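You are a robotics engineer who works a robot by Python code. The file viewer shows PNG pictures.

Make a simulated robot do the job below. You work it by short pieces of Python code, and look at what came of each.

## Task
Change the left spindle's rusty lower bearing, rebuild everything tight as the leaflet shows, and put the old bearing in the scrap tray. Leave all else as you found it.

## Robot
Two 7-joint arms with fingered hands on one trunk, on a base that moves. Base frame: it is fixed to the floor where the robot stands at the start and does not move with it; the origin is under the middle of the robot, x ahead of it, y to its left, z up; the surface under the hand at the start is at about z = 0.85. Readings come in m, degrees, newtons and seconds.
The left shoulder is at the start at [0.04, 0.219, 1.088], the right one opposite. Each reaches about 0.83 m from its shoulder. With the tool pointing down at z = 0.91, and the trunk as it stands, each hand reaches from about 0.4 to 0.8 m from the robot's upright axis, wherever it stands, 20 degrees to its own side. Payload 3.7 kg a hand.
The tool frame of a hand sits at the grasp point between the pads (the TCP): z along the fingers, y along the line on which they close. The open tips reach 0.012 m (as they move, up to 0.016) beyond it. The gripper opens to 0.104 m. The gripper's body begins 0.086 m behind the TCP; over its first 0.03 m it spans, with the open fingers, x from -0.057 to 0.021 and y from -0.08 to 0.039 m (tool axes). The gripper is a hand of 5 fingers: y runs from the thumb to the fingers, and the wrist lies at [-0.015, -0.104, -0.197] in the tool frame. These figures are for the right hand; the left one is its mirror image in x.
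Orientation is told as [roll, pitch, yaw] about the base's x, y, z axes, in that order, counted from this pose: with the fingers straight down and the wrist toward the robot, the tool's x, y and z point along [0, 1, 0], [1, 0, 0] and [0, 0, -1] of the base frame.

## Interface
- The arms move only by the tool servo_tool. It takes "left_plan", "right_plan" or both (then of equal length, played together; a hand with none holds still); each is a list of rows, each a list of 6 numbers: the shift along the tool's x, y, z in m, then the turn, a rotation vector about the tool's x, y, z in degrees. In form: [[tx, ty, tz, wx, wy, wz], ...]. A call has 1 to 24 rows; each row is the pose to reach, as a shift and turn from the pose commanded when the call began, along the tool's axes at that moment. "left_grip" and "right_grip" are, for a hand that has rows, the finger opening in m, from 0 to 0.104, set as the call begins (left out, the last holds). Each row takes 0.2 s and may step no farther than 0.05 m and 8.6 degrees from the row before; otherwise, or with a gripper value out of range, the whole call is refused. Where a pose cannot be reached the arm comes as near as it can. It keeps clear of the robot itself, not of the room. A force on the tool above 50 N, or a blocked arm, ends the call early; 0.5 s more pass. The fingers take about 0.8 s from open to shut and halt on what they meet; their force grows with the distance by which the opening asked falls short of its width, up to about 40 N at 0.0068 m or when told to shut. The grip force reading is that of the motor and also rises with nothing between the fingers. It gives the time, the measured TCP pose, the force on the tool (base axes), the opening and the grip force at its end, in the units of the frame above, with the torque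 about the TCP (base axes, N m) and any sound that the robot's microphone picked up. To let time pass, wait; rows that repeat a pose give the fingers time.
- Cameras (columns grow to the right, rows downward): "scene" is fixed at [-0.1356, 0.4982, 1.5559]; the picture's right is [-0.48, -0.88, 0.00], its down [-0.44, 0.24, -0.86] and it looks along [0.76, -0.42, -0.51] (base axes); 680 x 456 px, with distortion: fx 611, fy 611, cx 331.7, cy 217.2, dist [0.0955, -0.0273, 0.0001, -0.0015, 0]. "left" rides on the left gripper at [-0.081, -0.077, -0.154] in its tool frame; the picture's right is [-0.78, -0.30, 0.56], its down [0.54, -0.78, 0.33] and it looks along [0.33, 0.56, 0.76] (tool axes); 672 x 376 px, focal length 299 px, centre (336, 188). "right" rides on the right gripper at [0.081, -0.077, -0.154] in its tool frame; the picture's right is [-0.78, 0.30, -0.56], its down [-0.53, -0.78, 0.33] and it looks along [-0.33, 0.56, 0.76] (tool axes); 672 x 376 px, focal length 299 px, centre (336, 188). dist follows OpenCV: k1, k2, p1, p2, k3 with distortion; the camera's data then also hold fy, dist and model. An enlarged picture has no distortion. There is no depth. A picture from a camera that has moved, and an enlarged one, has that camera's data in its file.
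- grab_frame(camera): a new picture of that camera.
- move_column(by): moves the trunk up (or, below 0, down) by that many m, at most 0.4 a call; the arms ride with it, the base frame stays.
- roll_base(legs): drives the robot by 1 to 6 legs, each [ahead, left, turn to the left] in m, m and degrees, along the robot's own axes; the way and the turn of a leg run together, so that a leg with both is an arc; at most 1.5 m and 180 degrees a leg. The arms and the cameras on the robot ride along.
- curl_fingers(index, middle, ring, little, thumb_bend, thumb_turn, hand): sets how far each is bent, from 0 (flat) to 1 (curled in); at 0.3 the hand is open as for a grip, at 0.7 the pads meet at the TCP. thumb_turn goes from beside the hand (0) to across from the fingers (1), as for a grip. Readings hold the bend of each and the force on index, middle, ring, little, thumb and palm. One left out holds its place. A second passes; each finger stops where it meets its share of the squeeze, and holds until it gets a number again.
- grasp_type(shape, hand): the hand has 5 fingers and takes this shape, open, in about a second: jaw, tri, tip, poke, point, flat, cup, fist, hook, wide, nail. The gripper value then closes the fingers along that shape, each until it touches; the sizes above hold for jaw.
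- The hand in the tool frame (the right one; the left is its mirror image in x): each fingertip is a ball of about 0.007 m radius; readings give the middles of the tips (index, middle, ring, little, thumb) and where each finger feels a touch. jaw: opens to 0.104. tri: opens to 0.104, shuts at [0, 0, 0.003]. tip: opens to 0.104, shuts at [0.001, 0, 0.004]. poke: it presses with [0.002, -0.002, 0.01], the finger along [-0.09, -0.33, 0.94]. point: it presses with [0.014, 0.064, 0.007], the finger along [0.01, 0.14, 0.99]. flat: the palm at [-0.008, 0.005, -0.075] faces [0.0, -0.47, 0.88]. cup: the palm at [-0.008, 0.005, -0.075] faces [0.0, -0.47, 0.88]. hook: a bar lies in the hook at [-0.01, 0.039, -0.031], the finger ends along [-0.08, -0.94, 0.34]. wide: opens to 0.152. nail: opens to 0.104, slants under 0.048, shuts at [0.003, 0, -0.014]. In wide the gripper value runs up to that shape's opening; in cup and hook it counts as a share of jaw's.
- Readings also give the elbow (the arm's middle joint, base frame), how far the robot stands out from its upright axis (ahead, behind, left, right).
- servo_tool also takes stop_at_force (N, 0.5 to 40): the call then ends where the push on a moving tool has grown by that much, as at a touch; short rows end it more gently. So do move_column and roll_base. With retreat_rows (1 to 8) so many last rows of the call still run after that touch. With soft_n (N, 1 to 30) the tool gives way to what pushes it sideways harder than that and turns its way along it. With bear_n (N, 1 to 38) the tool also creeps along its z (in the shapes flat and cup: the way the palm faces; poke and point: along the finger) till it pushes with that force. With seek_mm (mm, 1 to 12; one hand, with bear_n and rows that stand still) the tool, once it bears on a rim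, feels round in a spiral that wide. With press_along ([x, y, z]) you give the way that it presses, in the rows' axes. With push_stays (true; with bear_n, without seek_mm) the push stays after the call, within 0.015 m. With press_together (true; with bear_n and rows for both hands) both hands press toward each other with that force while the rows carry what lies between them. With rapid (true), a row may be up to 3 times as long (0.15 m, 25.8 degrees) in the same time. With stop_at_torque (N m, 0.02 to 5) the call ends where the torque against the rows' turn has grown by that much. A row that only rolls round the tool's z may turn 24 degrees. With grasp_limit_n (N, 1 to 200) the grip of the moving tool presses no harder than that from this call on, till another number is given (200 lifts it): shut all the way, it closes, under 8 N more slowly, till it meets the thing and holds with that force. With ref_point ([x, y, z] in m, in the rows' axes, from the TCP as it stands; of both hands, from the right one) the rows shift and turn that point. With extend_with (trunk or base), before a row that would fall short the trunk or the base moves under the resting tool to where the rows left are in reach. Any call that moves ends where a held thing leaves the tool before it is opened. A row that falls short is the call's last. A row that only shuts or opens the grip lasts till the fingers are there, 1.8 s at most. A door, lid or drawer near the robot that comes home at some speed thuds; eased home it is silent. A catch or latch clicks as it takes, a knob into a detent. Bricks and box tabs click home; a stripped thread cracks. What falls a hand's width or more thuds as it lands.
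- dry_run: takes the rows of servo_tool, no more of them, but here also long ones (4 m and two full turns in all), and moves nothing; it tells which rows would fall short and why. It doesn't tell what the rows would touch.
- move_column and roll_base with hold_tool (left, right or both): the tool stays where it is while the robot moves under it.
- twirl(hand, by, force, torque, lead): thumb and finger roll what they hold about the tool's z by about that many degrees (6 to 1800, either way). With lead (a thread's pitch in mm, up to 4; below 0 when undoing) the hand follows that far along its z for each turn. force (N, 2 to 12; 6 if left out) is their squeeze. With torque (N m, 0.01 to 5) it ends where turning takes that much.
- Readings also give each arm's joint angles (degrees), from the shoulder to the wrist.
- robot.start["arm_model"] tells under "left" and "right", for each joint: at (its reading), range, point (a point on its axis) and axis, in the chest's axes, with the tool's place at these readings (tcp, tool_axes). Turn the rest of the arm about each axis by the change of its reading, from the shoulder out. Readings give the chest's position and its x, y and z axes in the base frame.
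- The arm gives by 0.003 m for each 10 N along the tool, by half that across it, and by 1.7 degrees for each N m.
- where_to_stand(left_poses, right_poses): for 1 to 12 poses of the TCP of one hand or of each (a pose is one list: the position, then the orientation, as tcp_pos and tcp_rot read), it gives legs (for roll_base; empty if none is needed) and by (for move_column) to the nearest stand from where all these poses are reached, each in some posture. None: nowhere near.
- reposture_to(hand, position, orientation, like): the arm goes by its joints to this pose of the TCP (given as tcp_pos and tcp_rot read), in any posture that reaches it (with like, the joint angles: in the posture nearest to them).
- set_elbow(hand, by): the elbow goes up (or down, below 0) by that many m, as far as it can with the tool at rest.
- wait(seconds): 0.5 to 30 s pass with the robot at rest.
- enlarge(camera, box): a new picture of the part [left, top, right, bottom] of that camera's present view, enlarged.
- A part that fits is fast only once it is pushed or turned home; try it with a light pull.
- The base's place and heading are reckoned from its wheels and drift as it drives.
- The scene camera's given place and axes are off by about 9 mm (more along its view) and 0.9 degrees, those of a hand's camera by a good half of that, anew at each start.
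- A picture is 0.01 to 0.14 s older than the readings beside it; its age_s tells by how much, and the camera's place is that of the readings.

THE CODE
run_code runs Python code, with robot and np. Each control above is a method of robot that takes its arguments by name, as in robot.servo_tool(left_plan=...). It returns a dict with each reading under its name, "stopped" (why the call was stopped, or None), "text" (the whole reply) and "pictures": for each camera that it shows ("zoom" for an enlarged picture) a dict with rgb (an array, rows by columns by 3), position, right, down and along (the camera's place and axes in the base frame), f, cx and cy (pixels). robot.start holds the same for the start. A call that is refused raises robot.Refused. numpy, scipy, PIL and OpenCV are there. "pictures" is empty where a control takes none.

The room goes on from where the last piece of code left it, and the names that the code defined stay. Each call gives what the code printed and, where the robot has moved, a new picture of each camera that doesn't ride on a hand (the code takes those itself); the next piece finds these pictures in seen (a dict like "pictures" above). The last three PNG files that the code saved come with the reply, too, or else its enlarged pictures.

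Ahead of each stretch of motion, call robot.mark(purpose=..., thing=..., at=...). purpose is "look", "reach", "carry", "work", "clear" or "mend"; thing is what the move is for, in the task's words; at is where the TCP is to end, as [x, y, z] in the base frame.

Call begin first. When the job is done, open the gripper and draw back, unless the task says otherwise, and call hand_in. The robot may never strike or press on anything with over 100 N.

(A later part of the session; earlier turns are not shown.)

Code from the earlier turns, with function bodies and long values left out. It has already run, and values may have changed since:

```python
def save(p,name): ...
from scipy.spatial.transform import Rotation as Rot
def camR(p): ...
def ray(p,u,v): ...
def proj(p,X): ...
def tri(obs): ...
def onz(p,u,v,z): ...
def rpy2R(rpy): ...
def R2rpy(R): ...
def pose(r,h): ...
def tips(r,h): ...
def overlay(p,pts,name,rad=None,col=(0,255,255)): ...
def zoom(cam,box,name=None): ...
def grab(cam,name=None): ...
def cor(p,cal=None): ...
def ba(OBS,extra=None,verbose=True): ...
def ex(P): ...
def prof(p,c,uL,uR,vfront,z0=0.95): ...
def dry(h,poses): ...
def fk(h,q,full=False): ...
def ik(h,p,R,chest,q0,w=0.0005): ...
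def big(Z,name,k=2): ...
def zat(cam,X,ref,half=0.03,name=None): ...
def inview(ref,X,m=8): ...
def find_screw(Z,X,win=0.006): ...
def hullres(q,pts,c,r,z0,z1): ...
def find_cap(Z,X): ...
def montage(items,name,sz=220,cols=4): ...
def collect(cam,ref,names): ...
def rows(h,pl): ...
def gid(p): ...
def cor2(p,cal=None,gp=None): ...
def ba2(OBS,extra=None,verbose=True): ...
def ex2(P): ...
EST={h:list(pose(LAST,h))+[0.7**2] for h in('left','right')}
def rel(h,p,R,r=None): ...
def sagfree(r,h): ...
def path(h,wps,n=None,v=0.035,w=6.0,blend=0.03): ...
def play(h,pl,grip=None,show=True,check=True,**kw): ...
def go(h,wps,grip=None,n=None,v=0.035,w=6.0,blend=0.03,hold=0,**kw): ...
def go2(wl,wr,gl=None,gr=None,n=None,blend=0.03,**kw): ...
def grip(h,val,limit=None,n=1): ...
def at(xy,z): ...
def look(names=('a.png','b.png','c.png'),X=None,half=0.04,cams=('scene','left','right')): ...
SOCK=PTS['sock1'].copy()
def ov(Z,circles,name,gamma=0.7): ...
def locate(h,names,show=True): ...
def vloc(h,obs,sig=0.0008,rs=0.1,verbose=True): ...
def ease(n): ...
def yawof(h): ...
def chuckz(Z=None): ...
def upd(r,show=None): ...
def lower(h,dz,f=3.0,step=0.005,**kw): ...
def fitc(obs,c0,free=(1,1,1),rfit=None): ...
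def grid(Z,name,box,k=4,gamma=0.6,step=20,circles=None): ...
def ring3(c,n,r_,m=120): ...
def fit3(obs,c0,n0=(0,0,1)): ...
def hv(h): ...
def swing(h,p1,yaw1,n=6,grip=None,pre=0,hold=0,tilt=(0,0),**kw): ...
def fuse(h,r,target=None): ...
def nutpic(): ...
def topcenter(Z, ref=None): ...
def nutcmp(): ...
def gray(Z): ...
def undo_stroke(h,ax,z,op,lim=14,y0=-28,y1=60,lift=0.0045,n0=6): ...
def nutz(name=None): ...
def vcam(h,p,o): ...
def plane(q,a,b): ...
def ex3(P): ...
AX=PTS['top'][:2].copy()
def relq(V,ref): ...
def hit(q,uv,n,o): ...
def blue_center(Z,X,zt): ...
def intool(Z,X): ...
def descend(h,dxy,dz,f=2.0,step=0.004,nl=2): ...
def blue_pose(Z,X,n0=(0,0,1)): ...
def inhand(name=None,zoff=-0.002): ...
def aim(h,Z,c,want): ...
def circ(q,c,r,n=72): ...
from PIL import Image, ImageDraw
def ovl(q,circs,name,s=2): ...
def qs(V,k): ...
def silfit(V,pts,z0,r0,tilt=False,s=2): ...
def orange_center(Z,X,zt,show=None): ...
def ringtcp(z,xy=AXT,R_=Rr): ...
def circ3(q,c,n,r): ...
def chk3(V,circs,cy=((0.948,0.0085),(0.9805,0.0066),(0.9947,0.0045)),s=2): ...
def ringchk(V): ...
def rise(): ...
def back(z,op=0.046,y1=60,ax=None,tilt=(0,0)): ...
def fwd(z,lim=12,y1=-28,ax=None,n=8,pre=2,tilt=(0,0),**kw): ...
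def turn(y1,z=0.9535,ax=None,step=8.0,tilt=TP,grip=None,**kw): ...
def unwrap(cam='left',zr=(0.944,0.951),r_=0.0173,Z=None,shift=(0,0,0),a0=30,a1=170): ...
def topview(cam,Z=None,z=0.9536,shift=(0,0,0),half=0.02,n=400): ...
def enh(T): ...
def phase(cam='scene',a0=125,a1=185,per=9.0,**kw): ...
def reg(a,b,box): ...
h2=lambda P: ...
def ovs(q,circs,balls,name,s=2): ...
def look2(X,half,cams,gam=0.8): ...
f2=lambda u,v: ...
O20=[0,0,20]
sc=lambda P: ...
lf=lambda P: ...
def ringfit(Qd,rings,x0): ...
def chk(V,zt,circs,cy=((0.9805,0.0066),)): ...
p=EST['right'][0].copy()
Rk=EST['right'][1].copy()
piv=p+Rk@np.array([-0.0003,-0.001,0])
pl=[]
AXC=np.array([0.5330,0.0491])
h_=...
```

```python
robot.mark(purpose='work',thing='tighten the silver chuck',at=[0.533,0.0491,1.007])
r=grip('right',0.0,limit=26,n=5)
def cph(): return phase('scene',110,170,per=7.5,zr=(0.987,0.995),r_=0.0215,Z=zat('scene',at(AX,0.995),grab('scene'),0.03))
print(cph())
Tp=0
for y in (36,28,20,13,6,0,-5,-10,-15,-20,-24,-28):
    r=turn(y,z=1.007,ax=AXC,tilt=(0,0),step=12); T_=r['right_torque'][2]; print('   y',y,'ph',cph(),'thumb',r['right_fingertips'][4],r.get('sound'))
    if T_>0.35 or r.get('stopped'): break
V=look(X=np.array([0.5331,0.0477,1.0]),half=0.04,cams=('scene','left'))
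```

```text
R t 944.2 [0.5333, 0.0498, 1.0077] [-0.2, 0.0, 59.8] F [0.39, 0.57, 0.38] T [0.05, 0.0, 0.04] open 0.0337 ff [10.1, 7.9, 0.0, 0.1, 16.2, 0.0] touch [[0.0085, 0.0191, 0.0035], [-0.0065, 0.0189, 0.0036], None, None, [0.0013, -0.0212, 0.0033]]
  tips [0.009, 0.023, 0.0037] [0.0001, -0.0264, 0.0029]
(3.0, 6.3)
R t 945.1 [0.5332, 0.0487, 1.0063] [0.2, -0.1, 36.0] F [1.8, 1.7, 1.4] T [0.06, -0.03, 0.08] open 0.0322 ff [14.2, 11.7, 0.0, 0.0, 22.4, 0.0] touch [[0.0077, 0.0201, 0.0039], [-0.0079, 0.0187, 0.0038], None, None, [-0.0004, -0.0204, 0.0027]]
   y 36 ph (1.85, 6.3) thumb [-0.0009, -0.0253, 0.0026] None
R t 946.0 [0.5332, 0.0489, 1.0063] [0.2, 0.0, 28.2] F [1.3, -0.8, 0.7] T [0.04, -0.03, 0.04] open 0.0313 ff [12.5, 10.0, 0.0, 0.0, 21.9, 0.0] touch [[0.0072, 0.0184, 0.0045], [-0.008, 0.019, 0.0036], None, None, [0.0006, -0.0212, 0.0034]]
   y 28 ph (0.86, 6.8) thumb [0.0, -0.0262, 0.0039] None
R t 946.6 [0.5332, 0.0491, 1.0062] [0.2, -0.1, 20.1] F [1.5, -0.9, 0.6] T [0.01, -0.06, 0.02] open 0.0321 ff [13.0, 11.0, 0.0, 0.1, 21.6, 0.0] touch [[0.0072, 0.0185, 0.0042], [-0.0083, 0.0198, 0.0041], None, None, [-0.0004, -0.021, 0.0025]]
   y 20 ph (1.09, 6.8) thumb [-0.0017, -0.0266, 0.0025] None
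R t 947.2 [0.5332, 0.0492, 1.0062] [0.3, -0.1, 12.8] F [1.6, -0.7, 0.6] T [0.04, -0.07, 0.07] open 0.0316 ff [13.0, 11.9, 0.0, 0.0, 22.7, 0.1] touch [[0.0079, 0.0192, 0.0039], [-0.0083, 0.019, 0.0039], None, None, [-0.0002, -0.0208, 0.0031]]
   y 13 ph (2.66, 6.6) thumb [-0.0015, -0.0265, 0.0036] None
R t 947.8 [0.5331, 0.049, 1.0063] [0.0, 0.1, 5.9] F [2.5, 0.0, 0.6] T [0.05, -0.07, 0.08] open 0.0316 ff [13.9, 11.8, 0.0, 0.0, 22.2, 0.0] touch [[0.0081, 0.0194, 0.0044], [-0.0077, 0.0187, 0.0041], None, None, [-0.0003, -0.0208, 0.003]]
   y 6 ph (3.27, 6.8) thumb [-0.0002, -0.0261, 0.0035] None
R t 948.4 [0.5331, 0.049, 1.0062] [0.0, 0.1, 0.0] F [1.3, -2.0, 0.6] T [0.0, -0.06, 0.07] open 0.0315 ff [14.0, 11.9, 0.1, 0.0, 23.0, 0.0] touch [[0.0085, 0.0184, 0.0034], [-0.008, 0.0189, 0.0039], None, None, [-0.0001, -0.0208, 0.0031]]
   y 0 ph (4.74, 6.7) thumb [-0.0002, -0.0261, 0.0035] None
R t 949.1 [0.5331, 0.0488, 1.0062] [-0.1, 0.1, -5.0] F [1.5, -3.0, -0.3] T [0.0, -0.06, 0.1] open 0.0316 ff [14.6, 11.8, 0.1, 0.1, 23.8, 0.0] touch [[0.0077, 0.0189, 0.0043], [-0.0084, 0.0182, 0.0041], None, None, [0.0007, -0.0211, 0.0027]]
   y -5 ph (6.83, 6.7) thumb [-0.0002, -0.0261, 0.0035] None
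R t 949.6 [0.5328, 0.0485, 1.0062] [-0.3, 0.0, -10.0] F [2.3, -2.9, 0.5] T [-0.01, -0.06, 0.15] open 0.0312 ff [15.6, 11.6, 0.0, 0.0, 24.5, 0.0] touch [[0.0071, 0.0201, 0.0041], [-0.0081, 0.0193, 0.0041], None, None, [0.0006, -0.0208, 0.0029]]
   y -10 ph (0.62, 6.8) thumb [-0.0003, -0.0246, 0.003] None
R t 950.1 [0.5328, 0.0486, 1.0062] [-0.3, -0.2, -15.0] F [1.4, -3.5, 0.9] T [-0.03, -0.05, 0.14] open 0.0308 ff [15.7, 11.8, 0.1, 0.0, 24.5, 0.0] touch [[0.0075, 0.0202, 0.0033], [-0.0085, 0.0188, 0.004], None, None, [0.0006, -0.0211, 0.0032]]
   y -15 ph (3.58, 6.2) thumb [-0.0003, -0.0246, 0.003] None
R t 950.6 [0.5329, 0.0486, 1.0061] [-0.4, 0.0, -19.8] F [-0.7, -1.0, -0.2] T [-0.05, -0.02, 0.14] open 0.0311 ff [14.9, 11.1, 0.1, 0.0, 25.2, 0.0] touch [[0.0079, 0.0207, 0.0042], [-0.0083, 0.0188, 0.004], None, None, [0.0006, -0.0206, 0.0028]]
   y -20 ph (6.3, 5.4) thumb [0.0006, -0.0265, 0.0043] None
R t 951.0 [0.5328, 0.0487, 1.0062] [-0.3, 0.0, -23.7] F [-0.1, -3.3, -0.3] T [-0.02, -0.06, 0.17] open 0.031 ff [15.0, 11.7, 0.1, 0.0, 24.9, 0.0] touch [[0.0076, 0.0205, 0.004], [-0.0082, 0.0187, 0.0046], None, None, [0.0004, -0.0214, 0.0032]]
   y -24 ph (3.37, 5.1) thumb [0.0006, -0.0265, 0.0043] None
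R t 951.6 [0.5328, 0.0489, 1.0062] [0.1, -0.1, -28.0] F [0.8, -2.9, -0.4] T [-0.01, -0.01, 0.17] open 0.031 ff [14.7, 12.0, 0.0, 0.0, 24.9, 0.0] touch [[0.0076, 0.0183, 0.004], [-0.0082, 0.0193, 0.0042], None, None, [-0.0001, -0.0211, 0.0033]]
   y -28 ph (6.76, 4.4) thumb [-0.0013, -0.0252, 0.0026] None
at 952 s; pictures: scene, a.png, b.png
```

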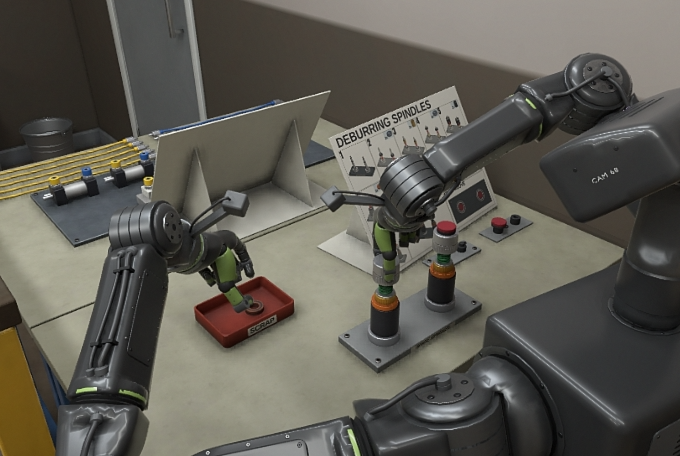

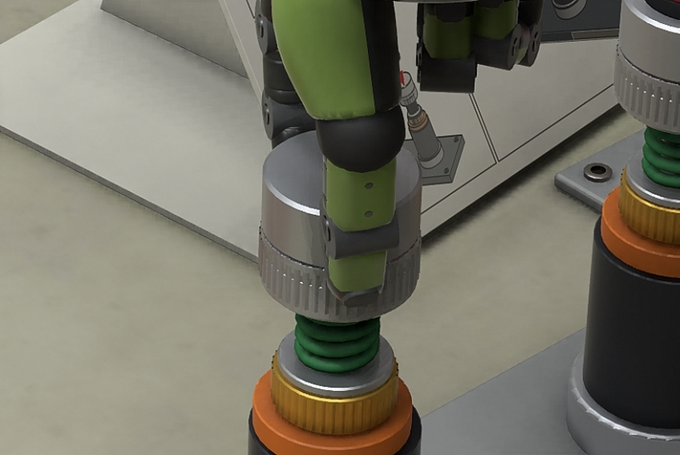

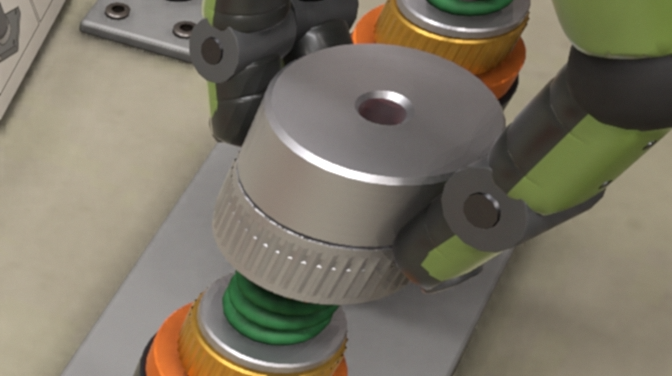

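```python
r=back(1.007,op=0.054,ax=AXC); print(chuckz(),chuckz(),cph())
for k in ('CHUCK_OFF','H','N0','ON0','C','CH'):
    v=globals()[k]; print(k,type(v),str(v)[:200] if not isinstance(v,dict) else list(v.keys()))
import linecache
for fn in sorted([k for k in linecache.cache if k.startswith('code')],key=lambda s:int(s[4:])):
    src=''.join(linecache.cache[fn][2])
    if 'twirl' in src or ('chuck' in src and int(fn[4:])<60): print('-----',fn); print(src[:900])
```

```text
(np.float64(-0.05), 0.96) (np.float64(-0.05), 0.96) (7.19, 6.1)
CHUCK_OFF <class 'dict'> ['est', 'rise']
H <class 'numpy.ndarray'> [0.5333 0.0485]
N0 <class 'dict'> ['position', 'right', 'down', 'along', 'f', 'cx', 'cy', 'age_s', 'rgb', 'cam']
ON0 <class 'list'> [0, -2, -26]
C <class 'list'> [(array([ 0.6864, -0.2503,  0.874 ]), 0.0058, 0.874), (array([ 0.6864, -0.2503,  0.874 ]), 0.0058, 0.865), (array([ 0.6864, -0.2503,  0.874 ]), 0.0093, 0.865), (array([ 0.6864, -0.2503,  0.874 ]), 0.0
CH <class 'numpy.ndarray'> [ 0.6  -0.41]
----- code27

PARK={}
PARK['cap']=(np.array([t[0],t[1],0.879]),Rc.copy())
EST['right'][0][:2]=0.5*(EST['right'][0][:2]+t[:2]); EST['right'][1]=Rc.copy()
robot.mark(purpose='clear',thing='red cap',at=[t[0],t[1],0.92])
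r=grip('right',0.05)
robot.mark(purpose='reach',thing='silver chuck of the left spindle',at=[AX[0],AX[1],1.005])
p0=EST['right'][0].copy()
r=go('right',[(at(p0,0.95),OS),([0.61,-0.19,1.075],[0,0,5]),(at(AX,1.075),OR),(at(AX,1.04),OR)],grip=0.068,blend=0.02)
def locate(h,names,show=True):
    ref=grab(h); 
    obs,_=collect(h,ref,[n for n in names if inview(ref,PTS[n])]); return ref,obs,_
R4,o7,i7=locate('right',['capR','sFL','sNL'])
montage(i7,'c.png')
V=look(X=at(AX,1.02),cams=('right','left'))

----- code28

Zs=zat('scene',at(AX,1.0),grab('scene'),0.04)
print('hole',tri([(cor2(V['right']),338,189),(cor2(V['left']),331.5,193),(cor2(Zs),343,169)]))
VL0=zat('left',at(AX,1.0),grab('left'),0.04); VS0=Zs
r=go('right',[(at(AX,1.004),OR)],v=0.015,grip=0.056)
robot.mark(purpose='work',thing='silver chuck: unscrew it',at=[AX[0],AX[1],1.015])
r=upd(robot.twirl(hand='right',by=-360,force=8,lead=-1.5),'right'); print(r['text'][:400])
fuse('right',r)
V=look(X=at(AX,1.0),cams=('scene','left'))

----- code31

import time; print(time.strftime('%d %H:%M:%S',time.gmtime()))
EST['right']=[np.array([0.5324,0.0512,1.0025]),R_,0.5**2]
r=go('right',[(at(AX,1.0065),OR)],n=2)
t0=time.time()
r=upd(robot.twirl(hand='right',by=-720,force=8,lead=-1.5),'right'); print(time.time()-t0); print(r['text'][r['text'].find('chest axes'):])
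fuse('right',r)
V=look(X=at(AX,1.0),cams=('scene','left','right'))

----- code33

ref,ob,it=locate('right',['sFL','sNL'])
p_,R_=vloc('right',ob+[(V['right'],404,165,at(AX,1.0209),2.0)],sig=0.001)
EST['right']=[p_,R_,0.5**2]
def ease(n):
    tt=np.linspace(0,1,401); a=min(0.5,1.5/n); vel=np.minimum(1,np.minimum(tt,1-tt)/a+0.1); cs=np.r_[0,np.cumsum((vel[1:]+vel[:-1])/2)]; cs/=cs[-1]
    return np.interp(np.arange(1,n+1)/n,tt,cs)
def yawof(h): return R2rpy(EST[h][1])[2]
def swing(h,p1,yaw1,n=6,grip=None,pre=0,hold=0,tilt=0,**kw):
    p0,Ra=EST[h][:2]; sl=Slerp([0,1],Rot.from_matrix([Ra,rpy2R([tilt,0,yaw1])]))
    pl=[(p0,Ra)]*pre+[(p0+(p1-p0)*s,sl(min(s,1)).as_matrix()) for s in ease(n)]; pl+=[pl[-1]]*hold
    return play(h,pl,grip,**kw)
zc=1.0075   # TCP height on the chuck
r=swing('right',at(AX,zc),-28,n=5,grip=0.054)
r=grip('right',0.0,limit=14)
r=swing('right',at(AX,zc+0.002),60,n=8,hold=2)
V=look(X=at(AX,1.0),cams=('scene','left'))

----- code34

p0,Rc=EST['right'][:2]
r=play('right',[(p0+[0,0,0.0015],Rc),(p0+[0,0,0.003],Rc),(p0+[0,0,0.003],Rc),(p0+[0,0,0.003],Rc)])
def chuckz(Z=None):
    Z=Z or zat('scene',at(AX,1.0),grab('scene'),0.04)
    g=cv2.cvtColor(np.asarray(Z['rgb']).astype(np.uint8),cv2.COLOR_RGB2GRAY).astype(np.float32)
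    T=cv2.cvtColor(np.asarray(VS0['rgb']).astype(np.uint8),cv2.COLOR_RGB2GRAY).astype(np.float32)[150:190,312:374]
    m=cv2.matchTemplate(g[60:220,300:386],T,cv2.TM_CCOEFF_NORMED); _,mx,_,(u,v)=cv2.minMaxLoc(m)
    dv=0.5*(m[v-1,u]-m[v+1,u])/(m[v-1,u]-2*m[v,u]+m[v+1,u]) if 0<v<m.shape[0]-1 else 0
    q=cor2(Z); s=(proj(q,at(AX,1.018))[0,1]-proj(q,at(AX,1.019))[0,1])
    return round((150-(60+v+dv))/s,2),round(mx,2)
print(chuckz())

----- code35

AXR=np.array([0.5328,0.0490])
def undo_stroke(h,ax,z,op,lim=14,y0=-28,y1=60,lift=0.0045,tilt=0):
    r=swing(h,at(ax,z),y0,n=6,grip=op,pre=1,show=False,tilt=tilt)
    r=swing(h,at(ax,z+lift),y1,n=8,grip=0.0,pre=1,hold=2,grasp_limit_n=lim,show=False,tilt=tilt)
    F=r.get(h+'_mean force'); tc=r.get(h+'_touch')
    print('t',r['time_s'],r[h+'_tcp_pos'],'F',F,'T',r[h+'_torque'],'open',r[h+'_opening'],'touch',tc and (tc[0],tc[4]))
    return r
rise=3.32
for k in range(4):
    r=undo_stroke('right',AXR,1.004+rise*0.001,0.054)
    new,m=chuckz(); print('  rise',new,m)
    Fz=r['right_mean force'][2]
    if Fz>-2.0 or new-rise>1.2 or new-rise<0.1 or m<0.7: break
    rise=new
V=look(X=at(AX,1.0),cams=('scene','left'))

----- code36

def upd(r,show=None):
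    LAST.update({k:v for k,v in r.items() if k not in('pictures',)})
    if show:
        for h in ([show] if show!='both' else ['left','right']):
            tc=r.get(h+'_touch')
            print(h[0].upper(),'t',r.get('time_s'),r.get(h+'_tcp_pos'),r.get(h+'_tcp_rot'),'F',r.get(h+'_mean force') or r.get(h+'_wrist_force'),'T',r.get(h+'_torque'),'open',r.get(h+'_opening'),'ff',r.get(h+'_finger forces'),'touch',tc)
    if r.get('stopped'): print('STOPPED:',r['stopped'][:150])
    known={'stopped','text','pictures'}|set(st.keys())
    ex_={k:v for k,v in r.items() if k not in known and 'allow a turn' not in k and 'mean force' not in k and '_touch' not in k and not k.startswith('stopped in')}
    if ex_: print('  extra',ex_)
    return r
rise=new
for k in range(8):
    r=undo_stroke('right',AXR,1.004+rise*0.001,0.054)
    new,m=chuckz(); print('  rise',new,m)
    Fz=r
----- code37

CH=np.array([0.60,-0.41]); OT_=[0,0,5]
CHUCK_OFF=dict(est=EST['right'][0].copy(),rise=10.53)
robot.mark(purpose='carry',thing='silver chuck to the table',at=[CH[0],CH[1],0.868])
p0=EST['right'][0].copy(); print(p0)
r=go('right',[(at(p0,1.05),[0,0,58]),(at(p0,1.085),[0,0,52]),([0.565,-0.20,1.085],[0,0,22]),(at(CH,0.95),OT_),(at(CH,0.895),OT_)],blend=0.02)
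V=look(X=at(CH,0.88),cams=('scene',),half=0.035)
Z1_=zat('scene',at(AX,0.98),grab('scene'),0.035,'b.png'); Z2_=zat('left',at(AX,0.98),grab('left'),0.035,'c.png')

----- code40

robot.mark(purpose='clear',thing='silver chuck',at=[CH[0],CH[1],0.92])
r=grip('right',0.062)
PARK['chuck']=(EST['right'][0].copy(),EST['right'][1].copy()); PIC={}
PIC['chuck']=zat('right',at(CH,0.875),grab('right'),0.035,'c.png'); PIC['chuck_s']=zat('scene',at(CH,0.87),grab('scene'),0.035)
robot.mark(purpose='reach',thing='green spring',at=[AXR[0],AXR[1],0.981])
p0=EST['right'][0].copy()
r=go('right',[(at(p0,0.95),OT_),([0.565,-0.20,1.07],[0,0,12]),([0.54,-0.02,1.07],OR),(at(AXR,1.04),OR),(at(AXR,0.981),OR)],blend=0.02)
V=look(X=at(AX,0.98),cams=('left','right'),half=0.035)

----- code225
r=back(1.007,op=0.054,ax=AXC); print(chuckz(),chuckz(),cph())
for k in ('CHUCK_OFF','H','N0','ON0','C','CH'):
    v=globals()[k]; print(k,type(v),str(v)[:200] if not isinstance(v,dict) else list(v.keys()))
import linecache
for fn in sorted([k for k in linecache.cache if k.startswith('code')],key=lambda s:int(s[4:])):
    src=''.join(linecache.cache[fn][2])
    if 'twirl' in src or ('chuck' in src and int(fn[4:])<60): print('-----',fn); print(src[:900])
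at 954 s; pictures: scene, 1900_zoom.png, 1902_zoom.png, 1904_zoom.png
```

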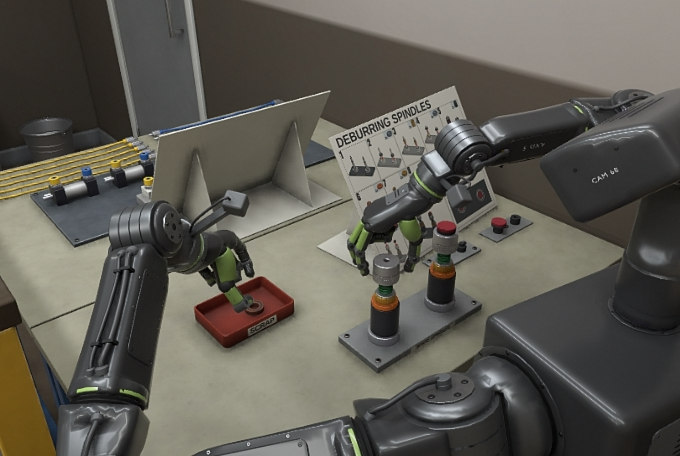

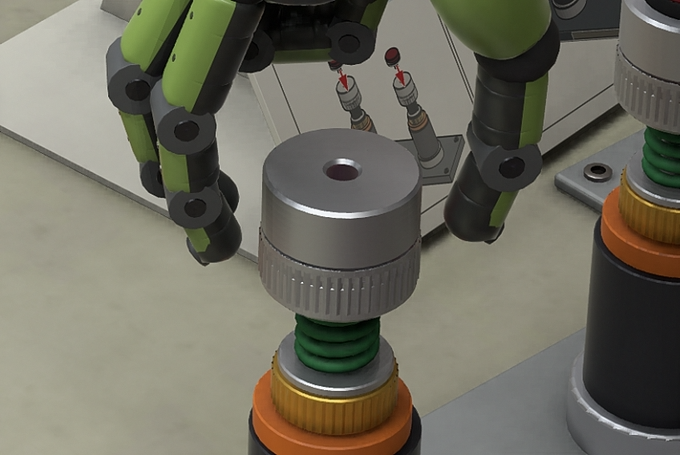

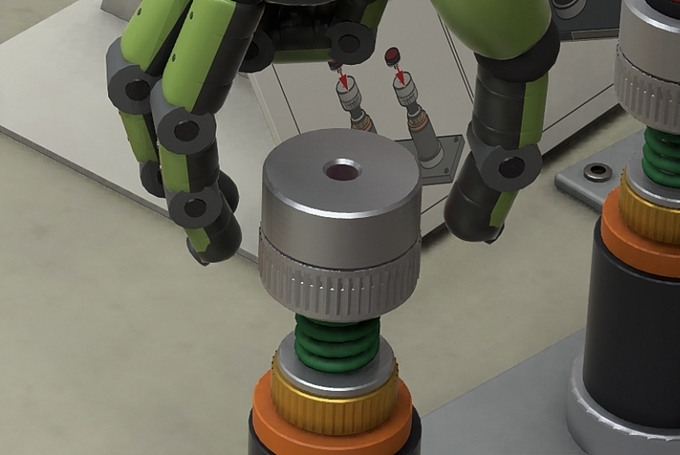

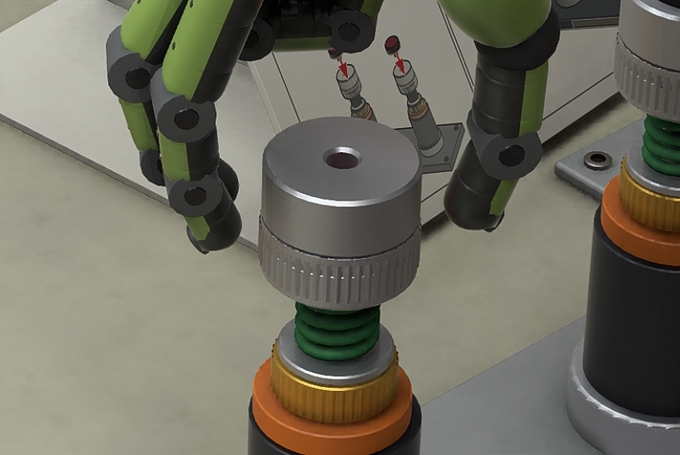

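```python
r=grip('right',0.0,limit=24,n=5); print(cph())
for y in (53,47,41,35,29,23,17):
    r=turn(y,z=1.007,ax=AXC,tilt=(0,0),step=12); T_=r['right_torque'][2]; print('   y',y,'ph',cph(),'thumb',r['right_fingertips'][4],r.get('sound'))
    if T_>0.32 or r.get('stopped'): break
print(chuckz())
V=look(X=np.array([0.5331,0.0477,1.0]),half=0.04,cams=('scene','left'))
```

```text
R t 956.1 [0.5338, 0.0495, 1.0073] [-0.2, -0.2, 59.8] F [0.16, 0.41, 0.09] T [-0.03, -0.02, -0.07] open 0.0323 ff [11.3, 11.4, 0.0, 0.0, 22.6, 0.1] touch [[0.0085, 0.0195, 0.0034], [-0.0076, 0.0191, 0.0039], None, None, [0.0002, -0.0204, 0.0028]]
  tips [0.0092, 0.0228, 0.0036] [0.001, -0.0254, 0.003]
(7.4, 6.4)
R t 956.7 [0.5311, 0.0506, 1.0072] [0.0, 0.0, 53.3] F [-1.1, 2.4, -0.4] T [0.02, 0.01, 0.12] open 0.0313 ff [11.7, 13.0, 0.0, 0.0, 22.1, 0.0] touch [[0.0081, 0.0184, 0.0045], [-0.0087, 0.0198, 0.0043], None, None, [-0.0026, -0.0203, 0.0023]]
   y 53 ph (6.4, 6.2) thumb [-0.002, -0.0252, 0.0022] None
R t 957.2 [0.531, 0.0507, 1.0071] [0.3, -0.1, 47.3] F [0.1, 2.5, -0.6] T [0.07, -0.07, 0.18] open 0.0312 ff [12.1, 13.0, 0.0, 0.0, 21.2, 0.1] touch [[0.0087, 0.0176, 0.0042], [-0.0071, 0.0198, 0.0045], None, None, [-0.0025, -0.0207, 0.002]]
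   y 47 ph (2.82, 7.1) thumb [-0.0037, -0.0246, 0.0022] None
R t 957.7 [0.5313, 0.0506, 1.0072] [-0.1, 0.0, 41.5] F [1.4, 3.3, 0.1] T [0.02, 0.03, 0.24] open 0.0313 ff [12.4, 11.6, 0.0, 0.0, 20.5, 0.1] touch [[0.0076, 0.0184, 0.0043], [-0.0077, 0.0207, 0.004], None, None, [-0.0018, -0.0209, 0.0029]]
   y 41 ph (2.63, 6.8) thumb [-0.0013, -0.0257, 0.0019] None
R t 958.2 [0.5314, 0.0507, 1.0072] [0.1, 0.0, 35.2] F [0.0, 2.7, 0.4] T [0.0, -0.01, 0.29] open 0.0313 ff [12.1, 11.6, 0.0, 0.1, 20.4, 0.1] touch [[0.0075, 0.0189, 0.0038], [-0.0081, 0.0195, 0.0038], None, None, [-0.0016, -0.0215, 0.0025]]
   y 35 ph (4.68, 6.7) thumb [-0.0013, -0.0257, 0.0019] None
R t 958.8 [0.5325, 0.0491, 1.0083] [0.1, 0.0, 29.3] F [-0.5, 3.1, 0.6] T [0.03, -0.01, 0.31] open 0.0312 ff [12.4, 11.6, 0.0, 0.0, 20.1, 0.0] touch [[0.0083, 0.019, 0.0042], [-0.0079, 0.0198, 0.0031], None, None, [-0.001, -0.0207, 0.0029]]
   y 29 ph (5.18, 6.8) thumb [-0.0011, -0.0265, 0.0024] None
R t 959.4 [0.5328, 0.0489, 1.0083] [0.2, 0.0, 23.6] F [-0.8, 2.3, 0.4] T [0.01, -0.02, 0.33] open 0.0308 ff [12.2, 11.3, 0.1, 0.0, 20.1, 0.1] touch [[0.0082, 0.0194, 0.0038], [-0.0083, 0.0199, 0.0039], None, None, [-0.0007, -0.0208, 0.0029]]
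   y 23 ph (6.79, 6.5) thumb [-0.0008, -0.0258, 0.003] None
(np.float64(-0.26), 0.98)
at 959 s; pictures: scene, a.png, b.png
```

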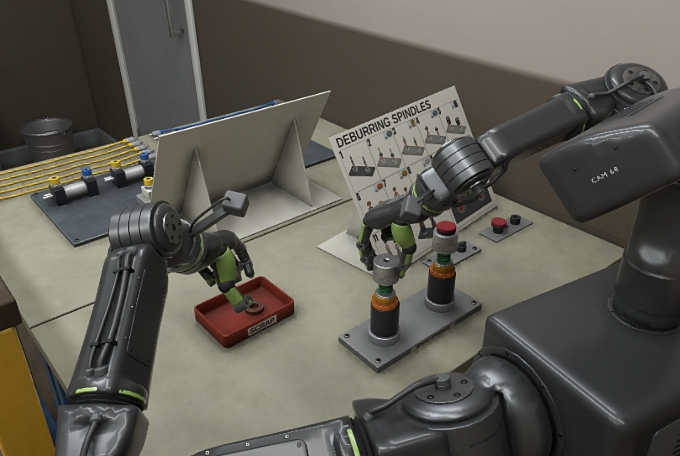

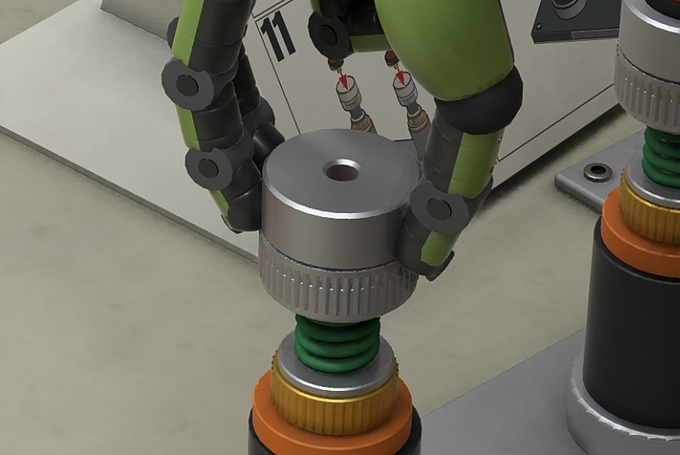

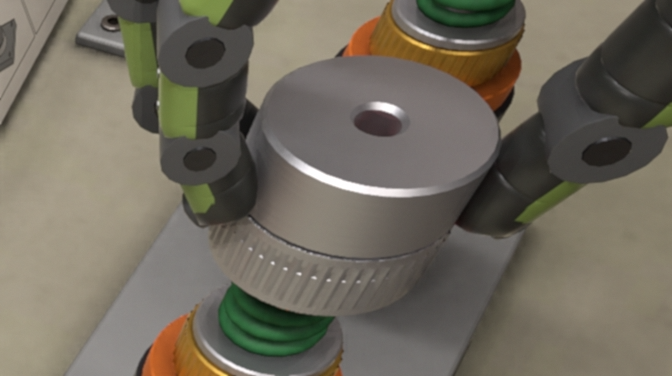

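```python
print([l for l in r['text'].split('\n') if 'sound' in l.lower() or 'heard' in l.lower() or 'micro' in l.lower()])
robot.mark(purpose='clear',thing='silver chuck',at=[0.533,0.049,1.07])
r=grip('right',0.054); print(chuckz(),cph())
p=EST['right'][0].copy()
robot.mark(purpose='reach',thing='red cap',at=[0.706,-0.369,0.879])
OC=[0,0,-10]
r=go('right',[(at(p[:2],1.065),[0,0,22]),(np.array([0.548,-0.03,1.082]),[0,0,17]),(np.array([0.63,-0.22,1.075]),[0,0,3]),(np.array([0.705,-0.369,0.98]),OC),(np.array([0.705,-0.369,0.91]),OC)],blend=0.025,n=21,hold=1)
KX=np.array([0.707,-0.370,0.876])
V=look(X=KX,half=0.035,cams=('scene','right'))
for k,nm in (('scene','a.png'),('right','b.png')): ovl(cor2(V[k]),[((0.707,-0.370,0.880),0.016,'red'),((0.707,-0.370,0.869),0.016,'cyan')],nm)
Z=zat('scene',np.array([0.545,-0.02,0.97]),grab('scene'),0.09,'c.png'); print(r['right_fingertips'],SOCK)
```

```text
[]
R t 960.9 [0.5332, 0.0489, 1.0071] [0.2, 0.0, 23.1] F [-0.05, 1.29, -0.1] T [0.01, 0.01, 0.01] open 0.0543 ff [0.1, 0.0, 0.0, 0.0, 0.0, 0.0] touch None
  tips [0.0086, 0.0332, 0.0037] [0.0003, -0.0352, 0.0027]
(np.float64(-0.26), 0.97) (7.48, 6.6)
R t 966.1 [0.7021, -0.3693, 0.9094] [-0.4, 0.1, -10.3] F [-0.4, -0.1, -0.6] T [0.01, 0.0, -0.04] open 0.0542 ff [0.0, 0.0, 0.0, 0.0, 0.0, 0.0] touch None
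[[0.0086, 0.0332, 0.0037], [-0.0081, 0.0348, 0.0038], [-0.0244, -0.0069, -0.0548], [-0.0357, -0.0076, -0.0618], [0.0003, -0.0352, 0.0027]] [ 0.7088 -0.372   0.8681]
at 966 s; pictures: scene, a.png, b.png, c.png
```

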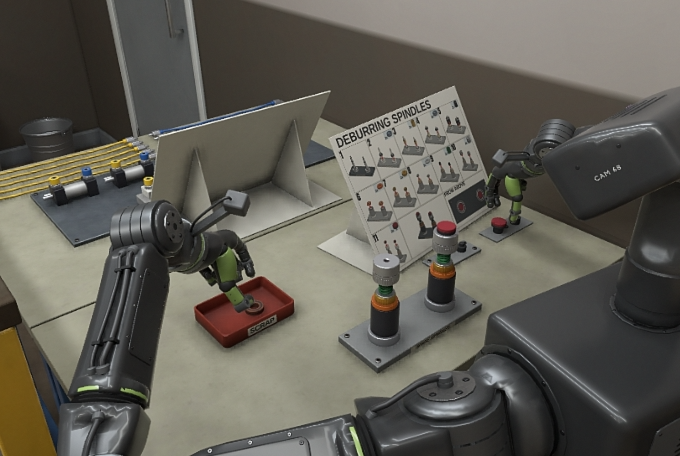

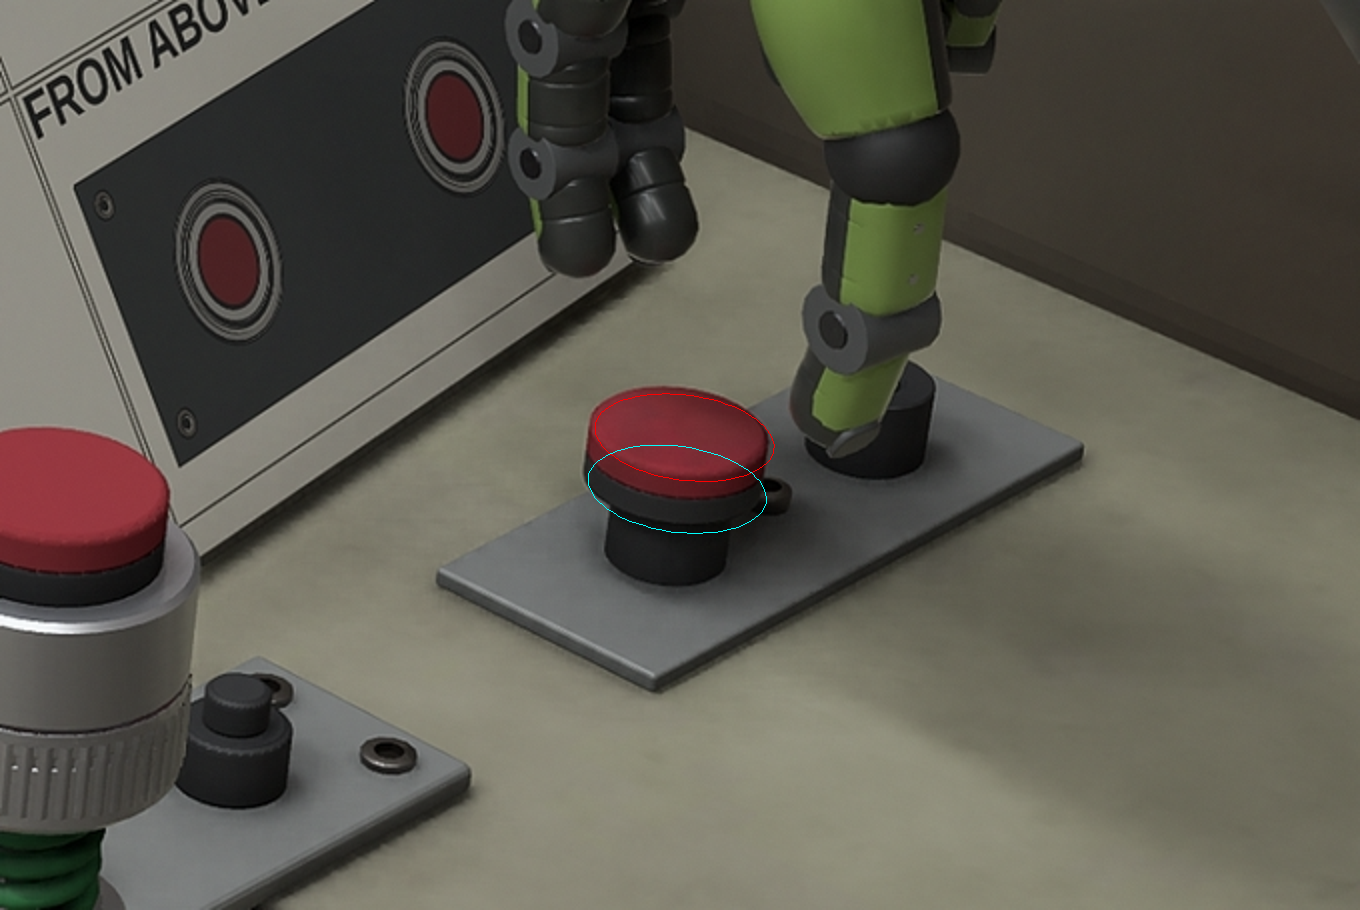

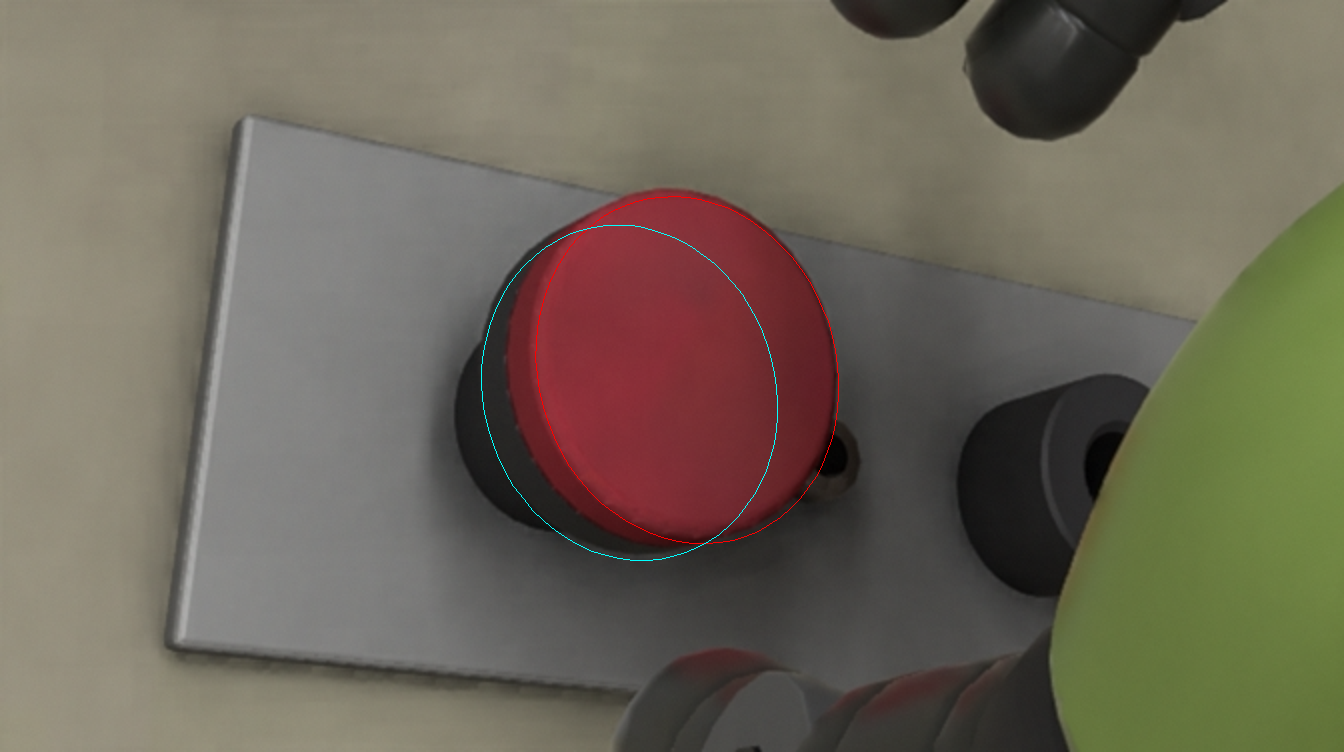

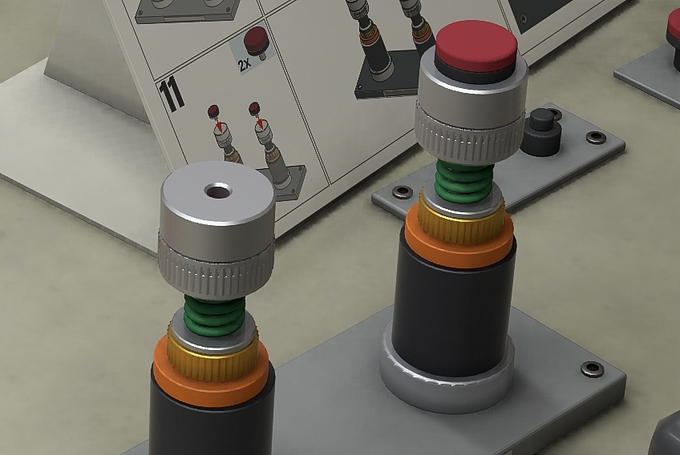

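```python
qr=cor2(V['right']); qsn=cor2(V['scene'])
c,res=fitc([(qr,0.016,-0.0008,h2([(668,189),(760,225),(825,310),(837,390),(810,490),(720,541)])),(qr,0.016,-0.0055,h2([(510,360),(520,430),(580,515),(650,545)])),(qsn,0.016,-0.0008,h2([(668,387),(720,394),(620,394),(768,435),(589,420)])),(qsn,0.016,-0.0055,h2([(690,497),(630,490),(740,490)]))],(0.707,-0.370,0.881)); print(c,res,intool(V['right'],c)); print(EST['right'][0])
```

```text
[ 0.7067 -0.3686  0.8827] [ 0.  -0.3  0.1  0.   0.7  0.3 -0.3 -0.   0.1 -0.   0.3  1.  -0.1 -0.4  0.4 -0.1  1.6 -0.2] [0.001  0.0035 0.0274]
[ 0.7047 -0.369   0.9099]
at 966 s; pictures: none, as the robot has not moved
```

```python
T=np.array([0.7080,-0.3673])
r=go('right',[(at(T,0.897),OC),(at(T,0.8808),OC)],v=0.012,blend=0.005,hold=1,grip=0.044,stop_at_force=3); print(r['right_fingertips'])
V=look(X=KX,half=0.03,cams=('scene','right','left'))
```

```text
R t 967.8 [0.7066, -0.3682, 0.8816] [-0.4, 0.2, -10.3] F [-0.3, 0.7, 0.2] T [-0.04, 0.0, 0.01] open 0.043 ff [0.0, 0.0, 0.0, 0.1, 0.0, 0.1] touch None
[[0.0096, 0.0281, 0.0041], [-0.0078, 0.0286, 0.0043], [-0.0244, -0.0069, -0.0548], [-0.0361, -0.0078, -0.0612], [-0.0008, -0.0294, 0.0028]]
at 968 s; pictures: scene, a.png, b.png, c.png
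```

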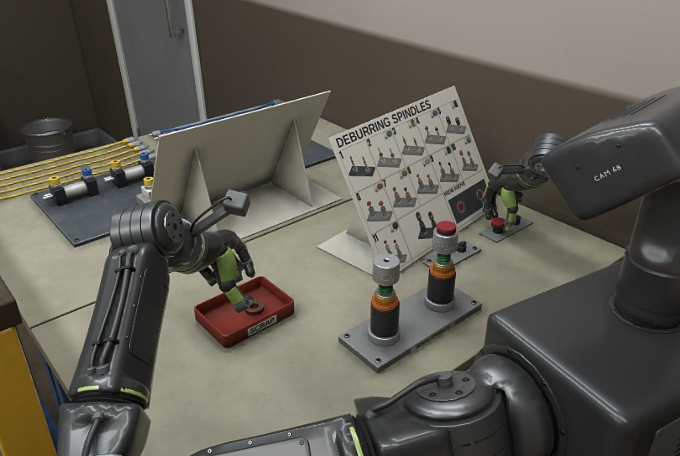

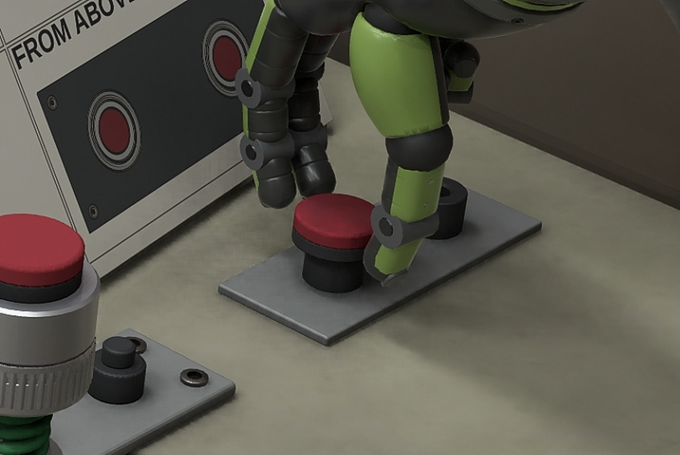

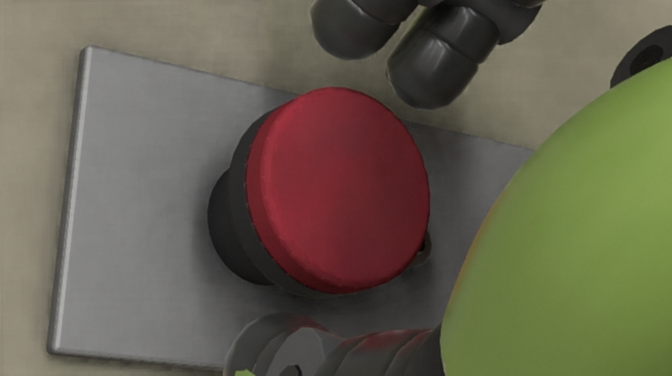

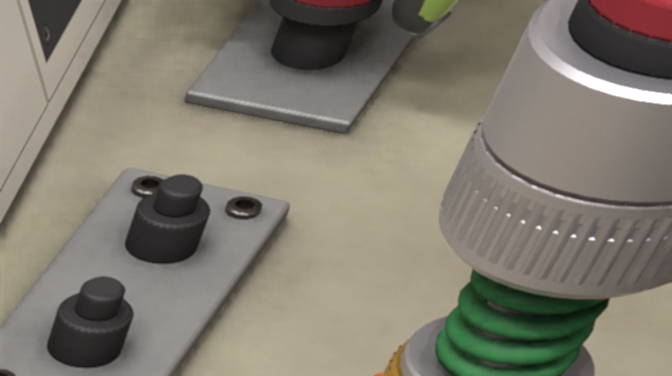

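```python
r=grip('right',0.0,limit=15,n=4); print(r['right_fingertips'])
robot.mark(purpose='carry',thing='red cap into the left chuck',at=[0.533,0.049,1.03])
p=EST['right'][0].copy(); Rk=EST['right'][1].copy()
r=play('right',[(p+[0,0,z],Rk) for z in (0.003,0.008,0.015,0.024,0.034)],stop_at_force=8); print(r['right_fingertips'])
V=look(X=KX+[0,0,0.025],half=0.03,cams=('scene','right'))
```

```text
R t 969.7 [0.7066, -0.368, 0.8819] [-0.3, 0.1, -10.3] F [-0.03, -0.04, 0.27] T [-0.02, 0.01, 0.02] open 0.0262 ff [4.7, 5.2, 0.0, 0.1, 9.7, 0.0] touch [[0.007, 0.0127, 0.0034], [-0.0074, 0.0133, 0.0036], None, None, [0.0002, -0.0165, 0.0035]]
  tips [0.0081, 0.0176, 0.0037] [-0.0005, -0.0221, 0.0033]
[[0.0081, 0.0176, 0.0037], [-0.009, 0.0176, 0.0042], [-0.0249, -0.0074, -0.0615], [-0.0364, -0.0083, -0.0673], [-0.0005, -0.0221, 0.0033]]
R t 971.6 [0.7065, -0.3669, 0.9143] [-0.3, 0.1, -10.3] F [0.2, -0.5, -0.2] T [0.0, 0.05, -0.02] open 0.0252 ff [4.3, 5.2, 0.0, 0.0, 9.2, 0.0] touch [[0.0068, 0.013, 0.003], [-0.0068, 0.0132, 0.0036], None, None, [0.0002, -0.0172, 0.0029]]
[[0.0079, 0.0177, 0.0024], [-0.009, 0.0176, 0.0042], [-0.0248, -0.0051, -0.0649], [-0.0368, -0.0056, -0.0711], [-0.0005, -0.0221, 0.0033]]
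at 972 s; pictures: scene, a.png, b.png
```

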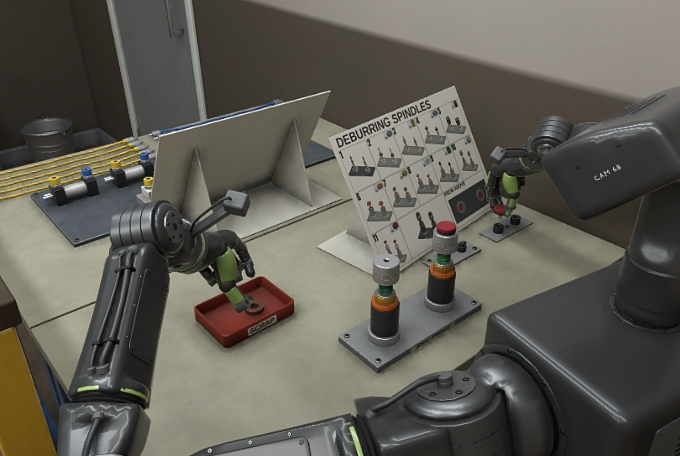

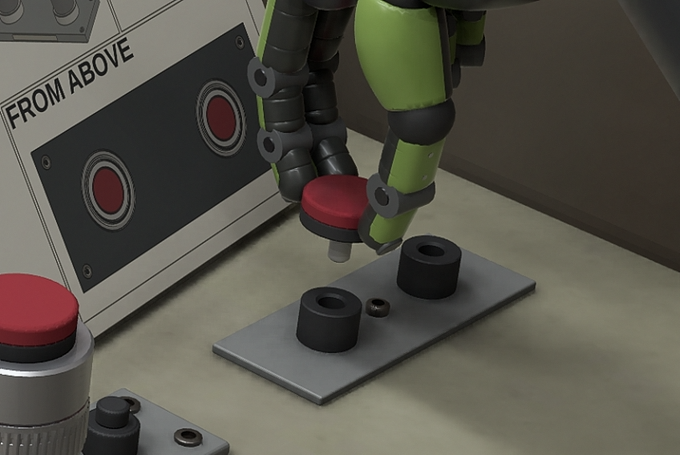

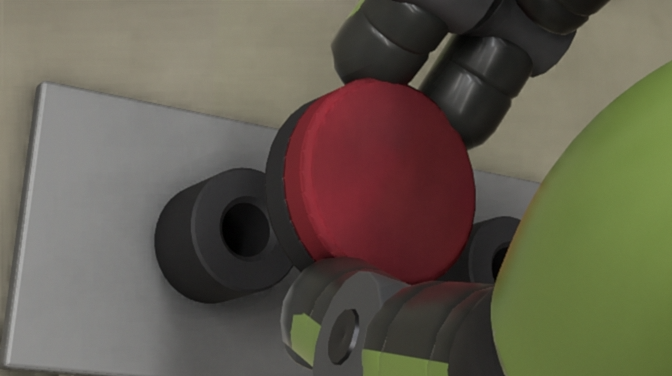

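```python
TK=np.array([0.5338,0.0498])
r=go('right',[(np.array([0.695,-0.35,1.0]),[0,0,-8]),(np.array([0.625,-0.19,1.088]),[0,0,4]),(np.array([0.548,0.015,1.09]),[0,0,18]),(at(TK,1.078),O20),(at(TK,1.049),O20)],n=22,blend=0.02,hold=1)
V=look(X=np.array([0.5331,0.0477,1.028]),half=0.028,cams=('scene','left'))
for k,nm in zip(V,('a.png','b.png')):
    im=np.asarray(V[k]['rgb']).astype(np.uint8); Image.fromarray(im).resize((im.shape[1]*2,im.shape[0]*2),Image.BICUBIC).save(nm)
```

```text
R t 977.2 [0.5336, 0.0507, 1.0515] [0.1, 0.1, 19.7] F [0.4, 0.0, -0.8] T [0.02, 0.0, 0.02] open 0.0251 ff [4.2, 5.0, 0.0, 0.0, 9.0, 0.0] touch [[0.0057, 0.0124, 0.0034], [-0.0077, 0.0126, 0.0051], None, None, [-0.0001, -0.0173, 0.0032]]
at 977 s; pictures: scene, a.png, b.png
```

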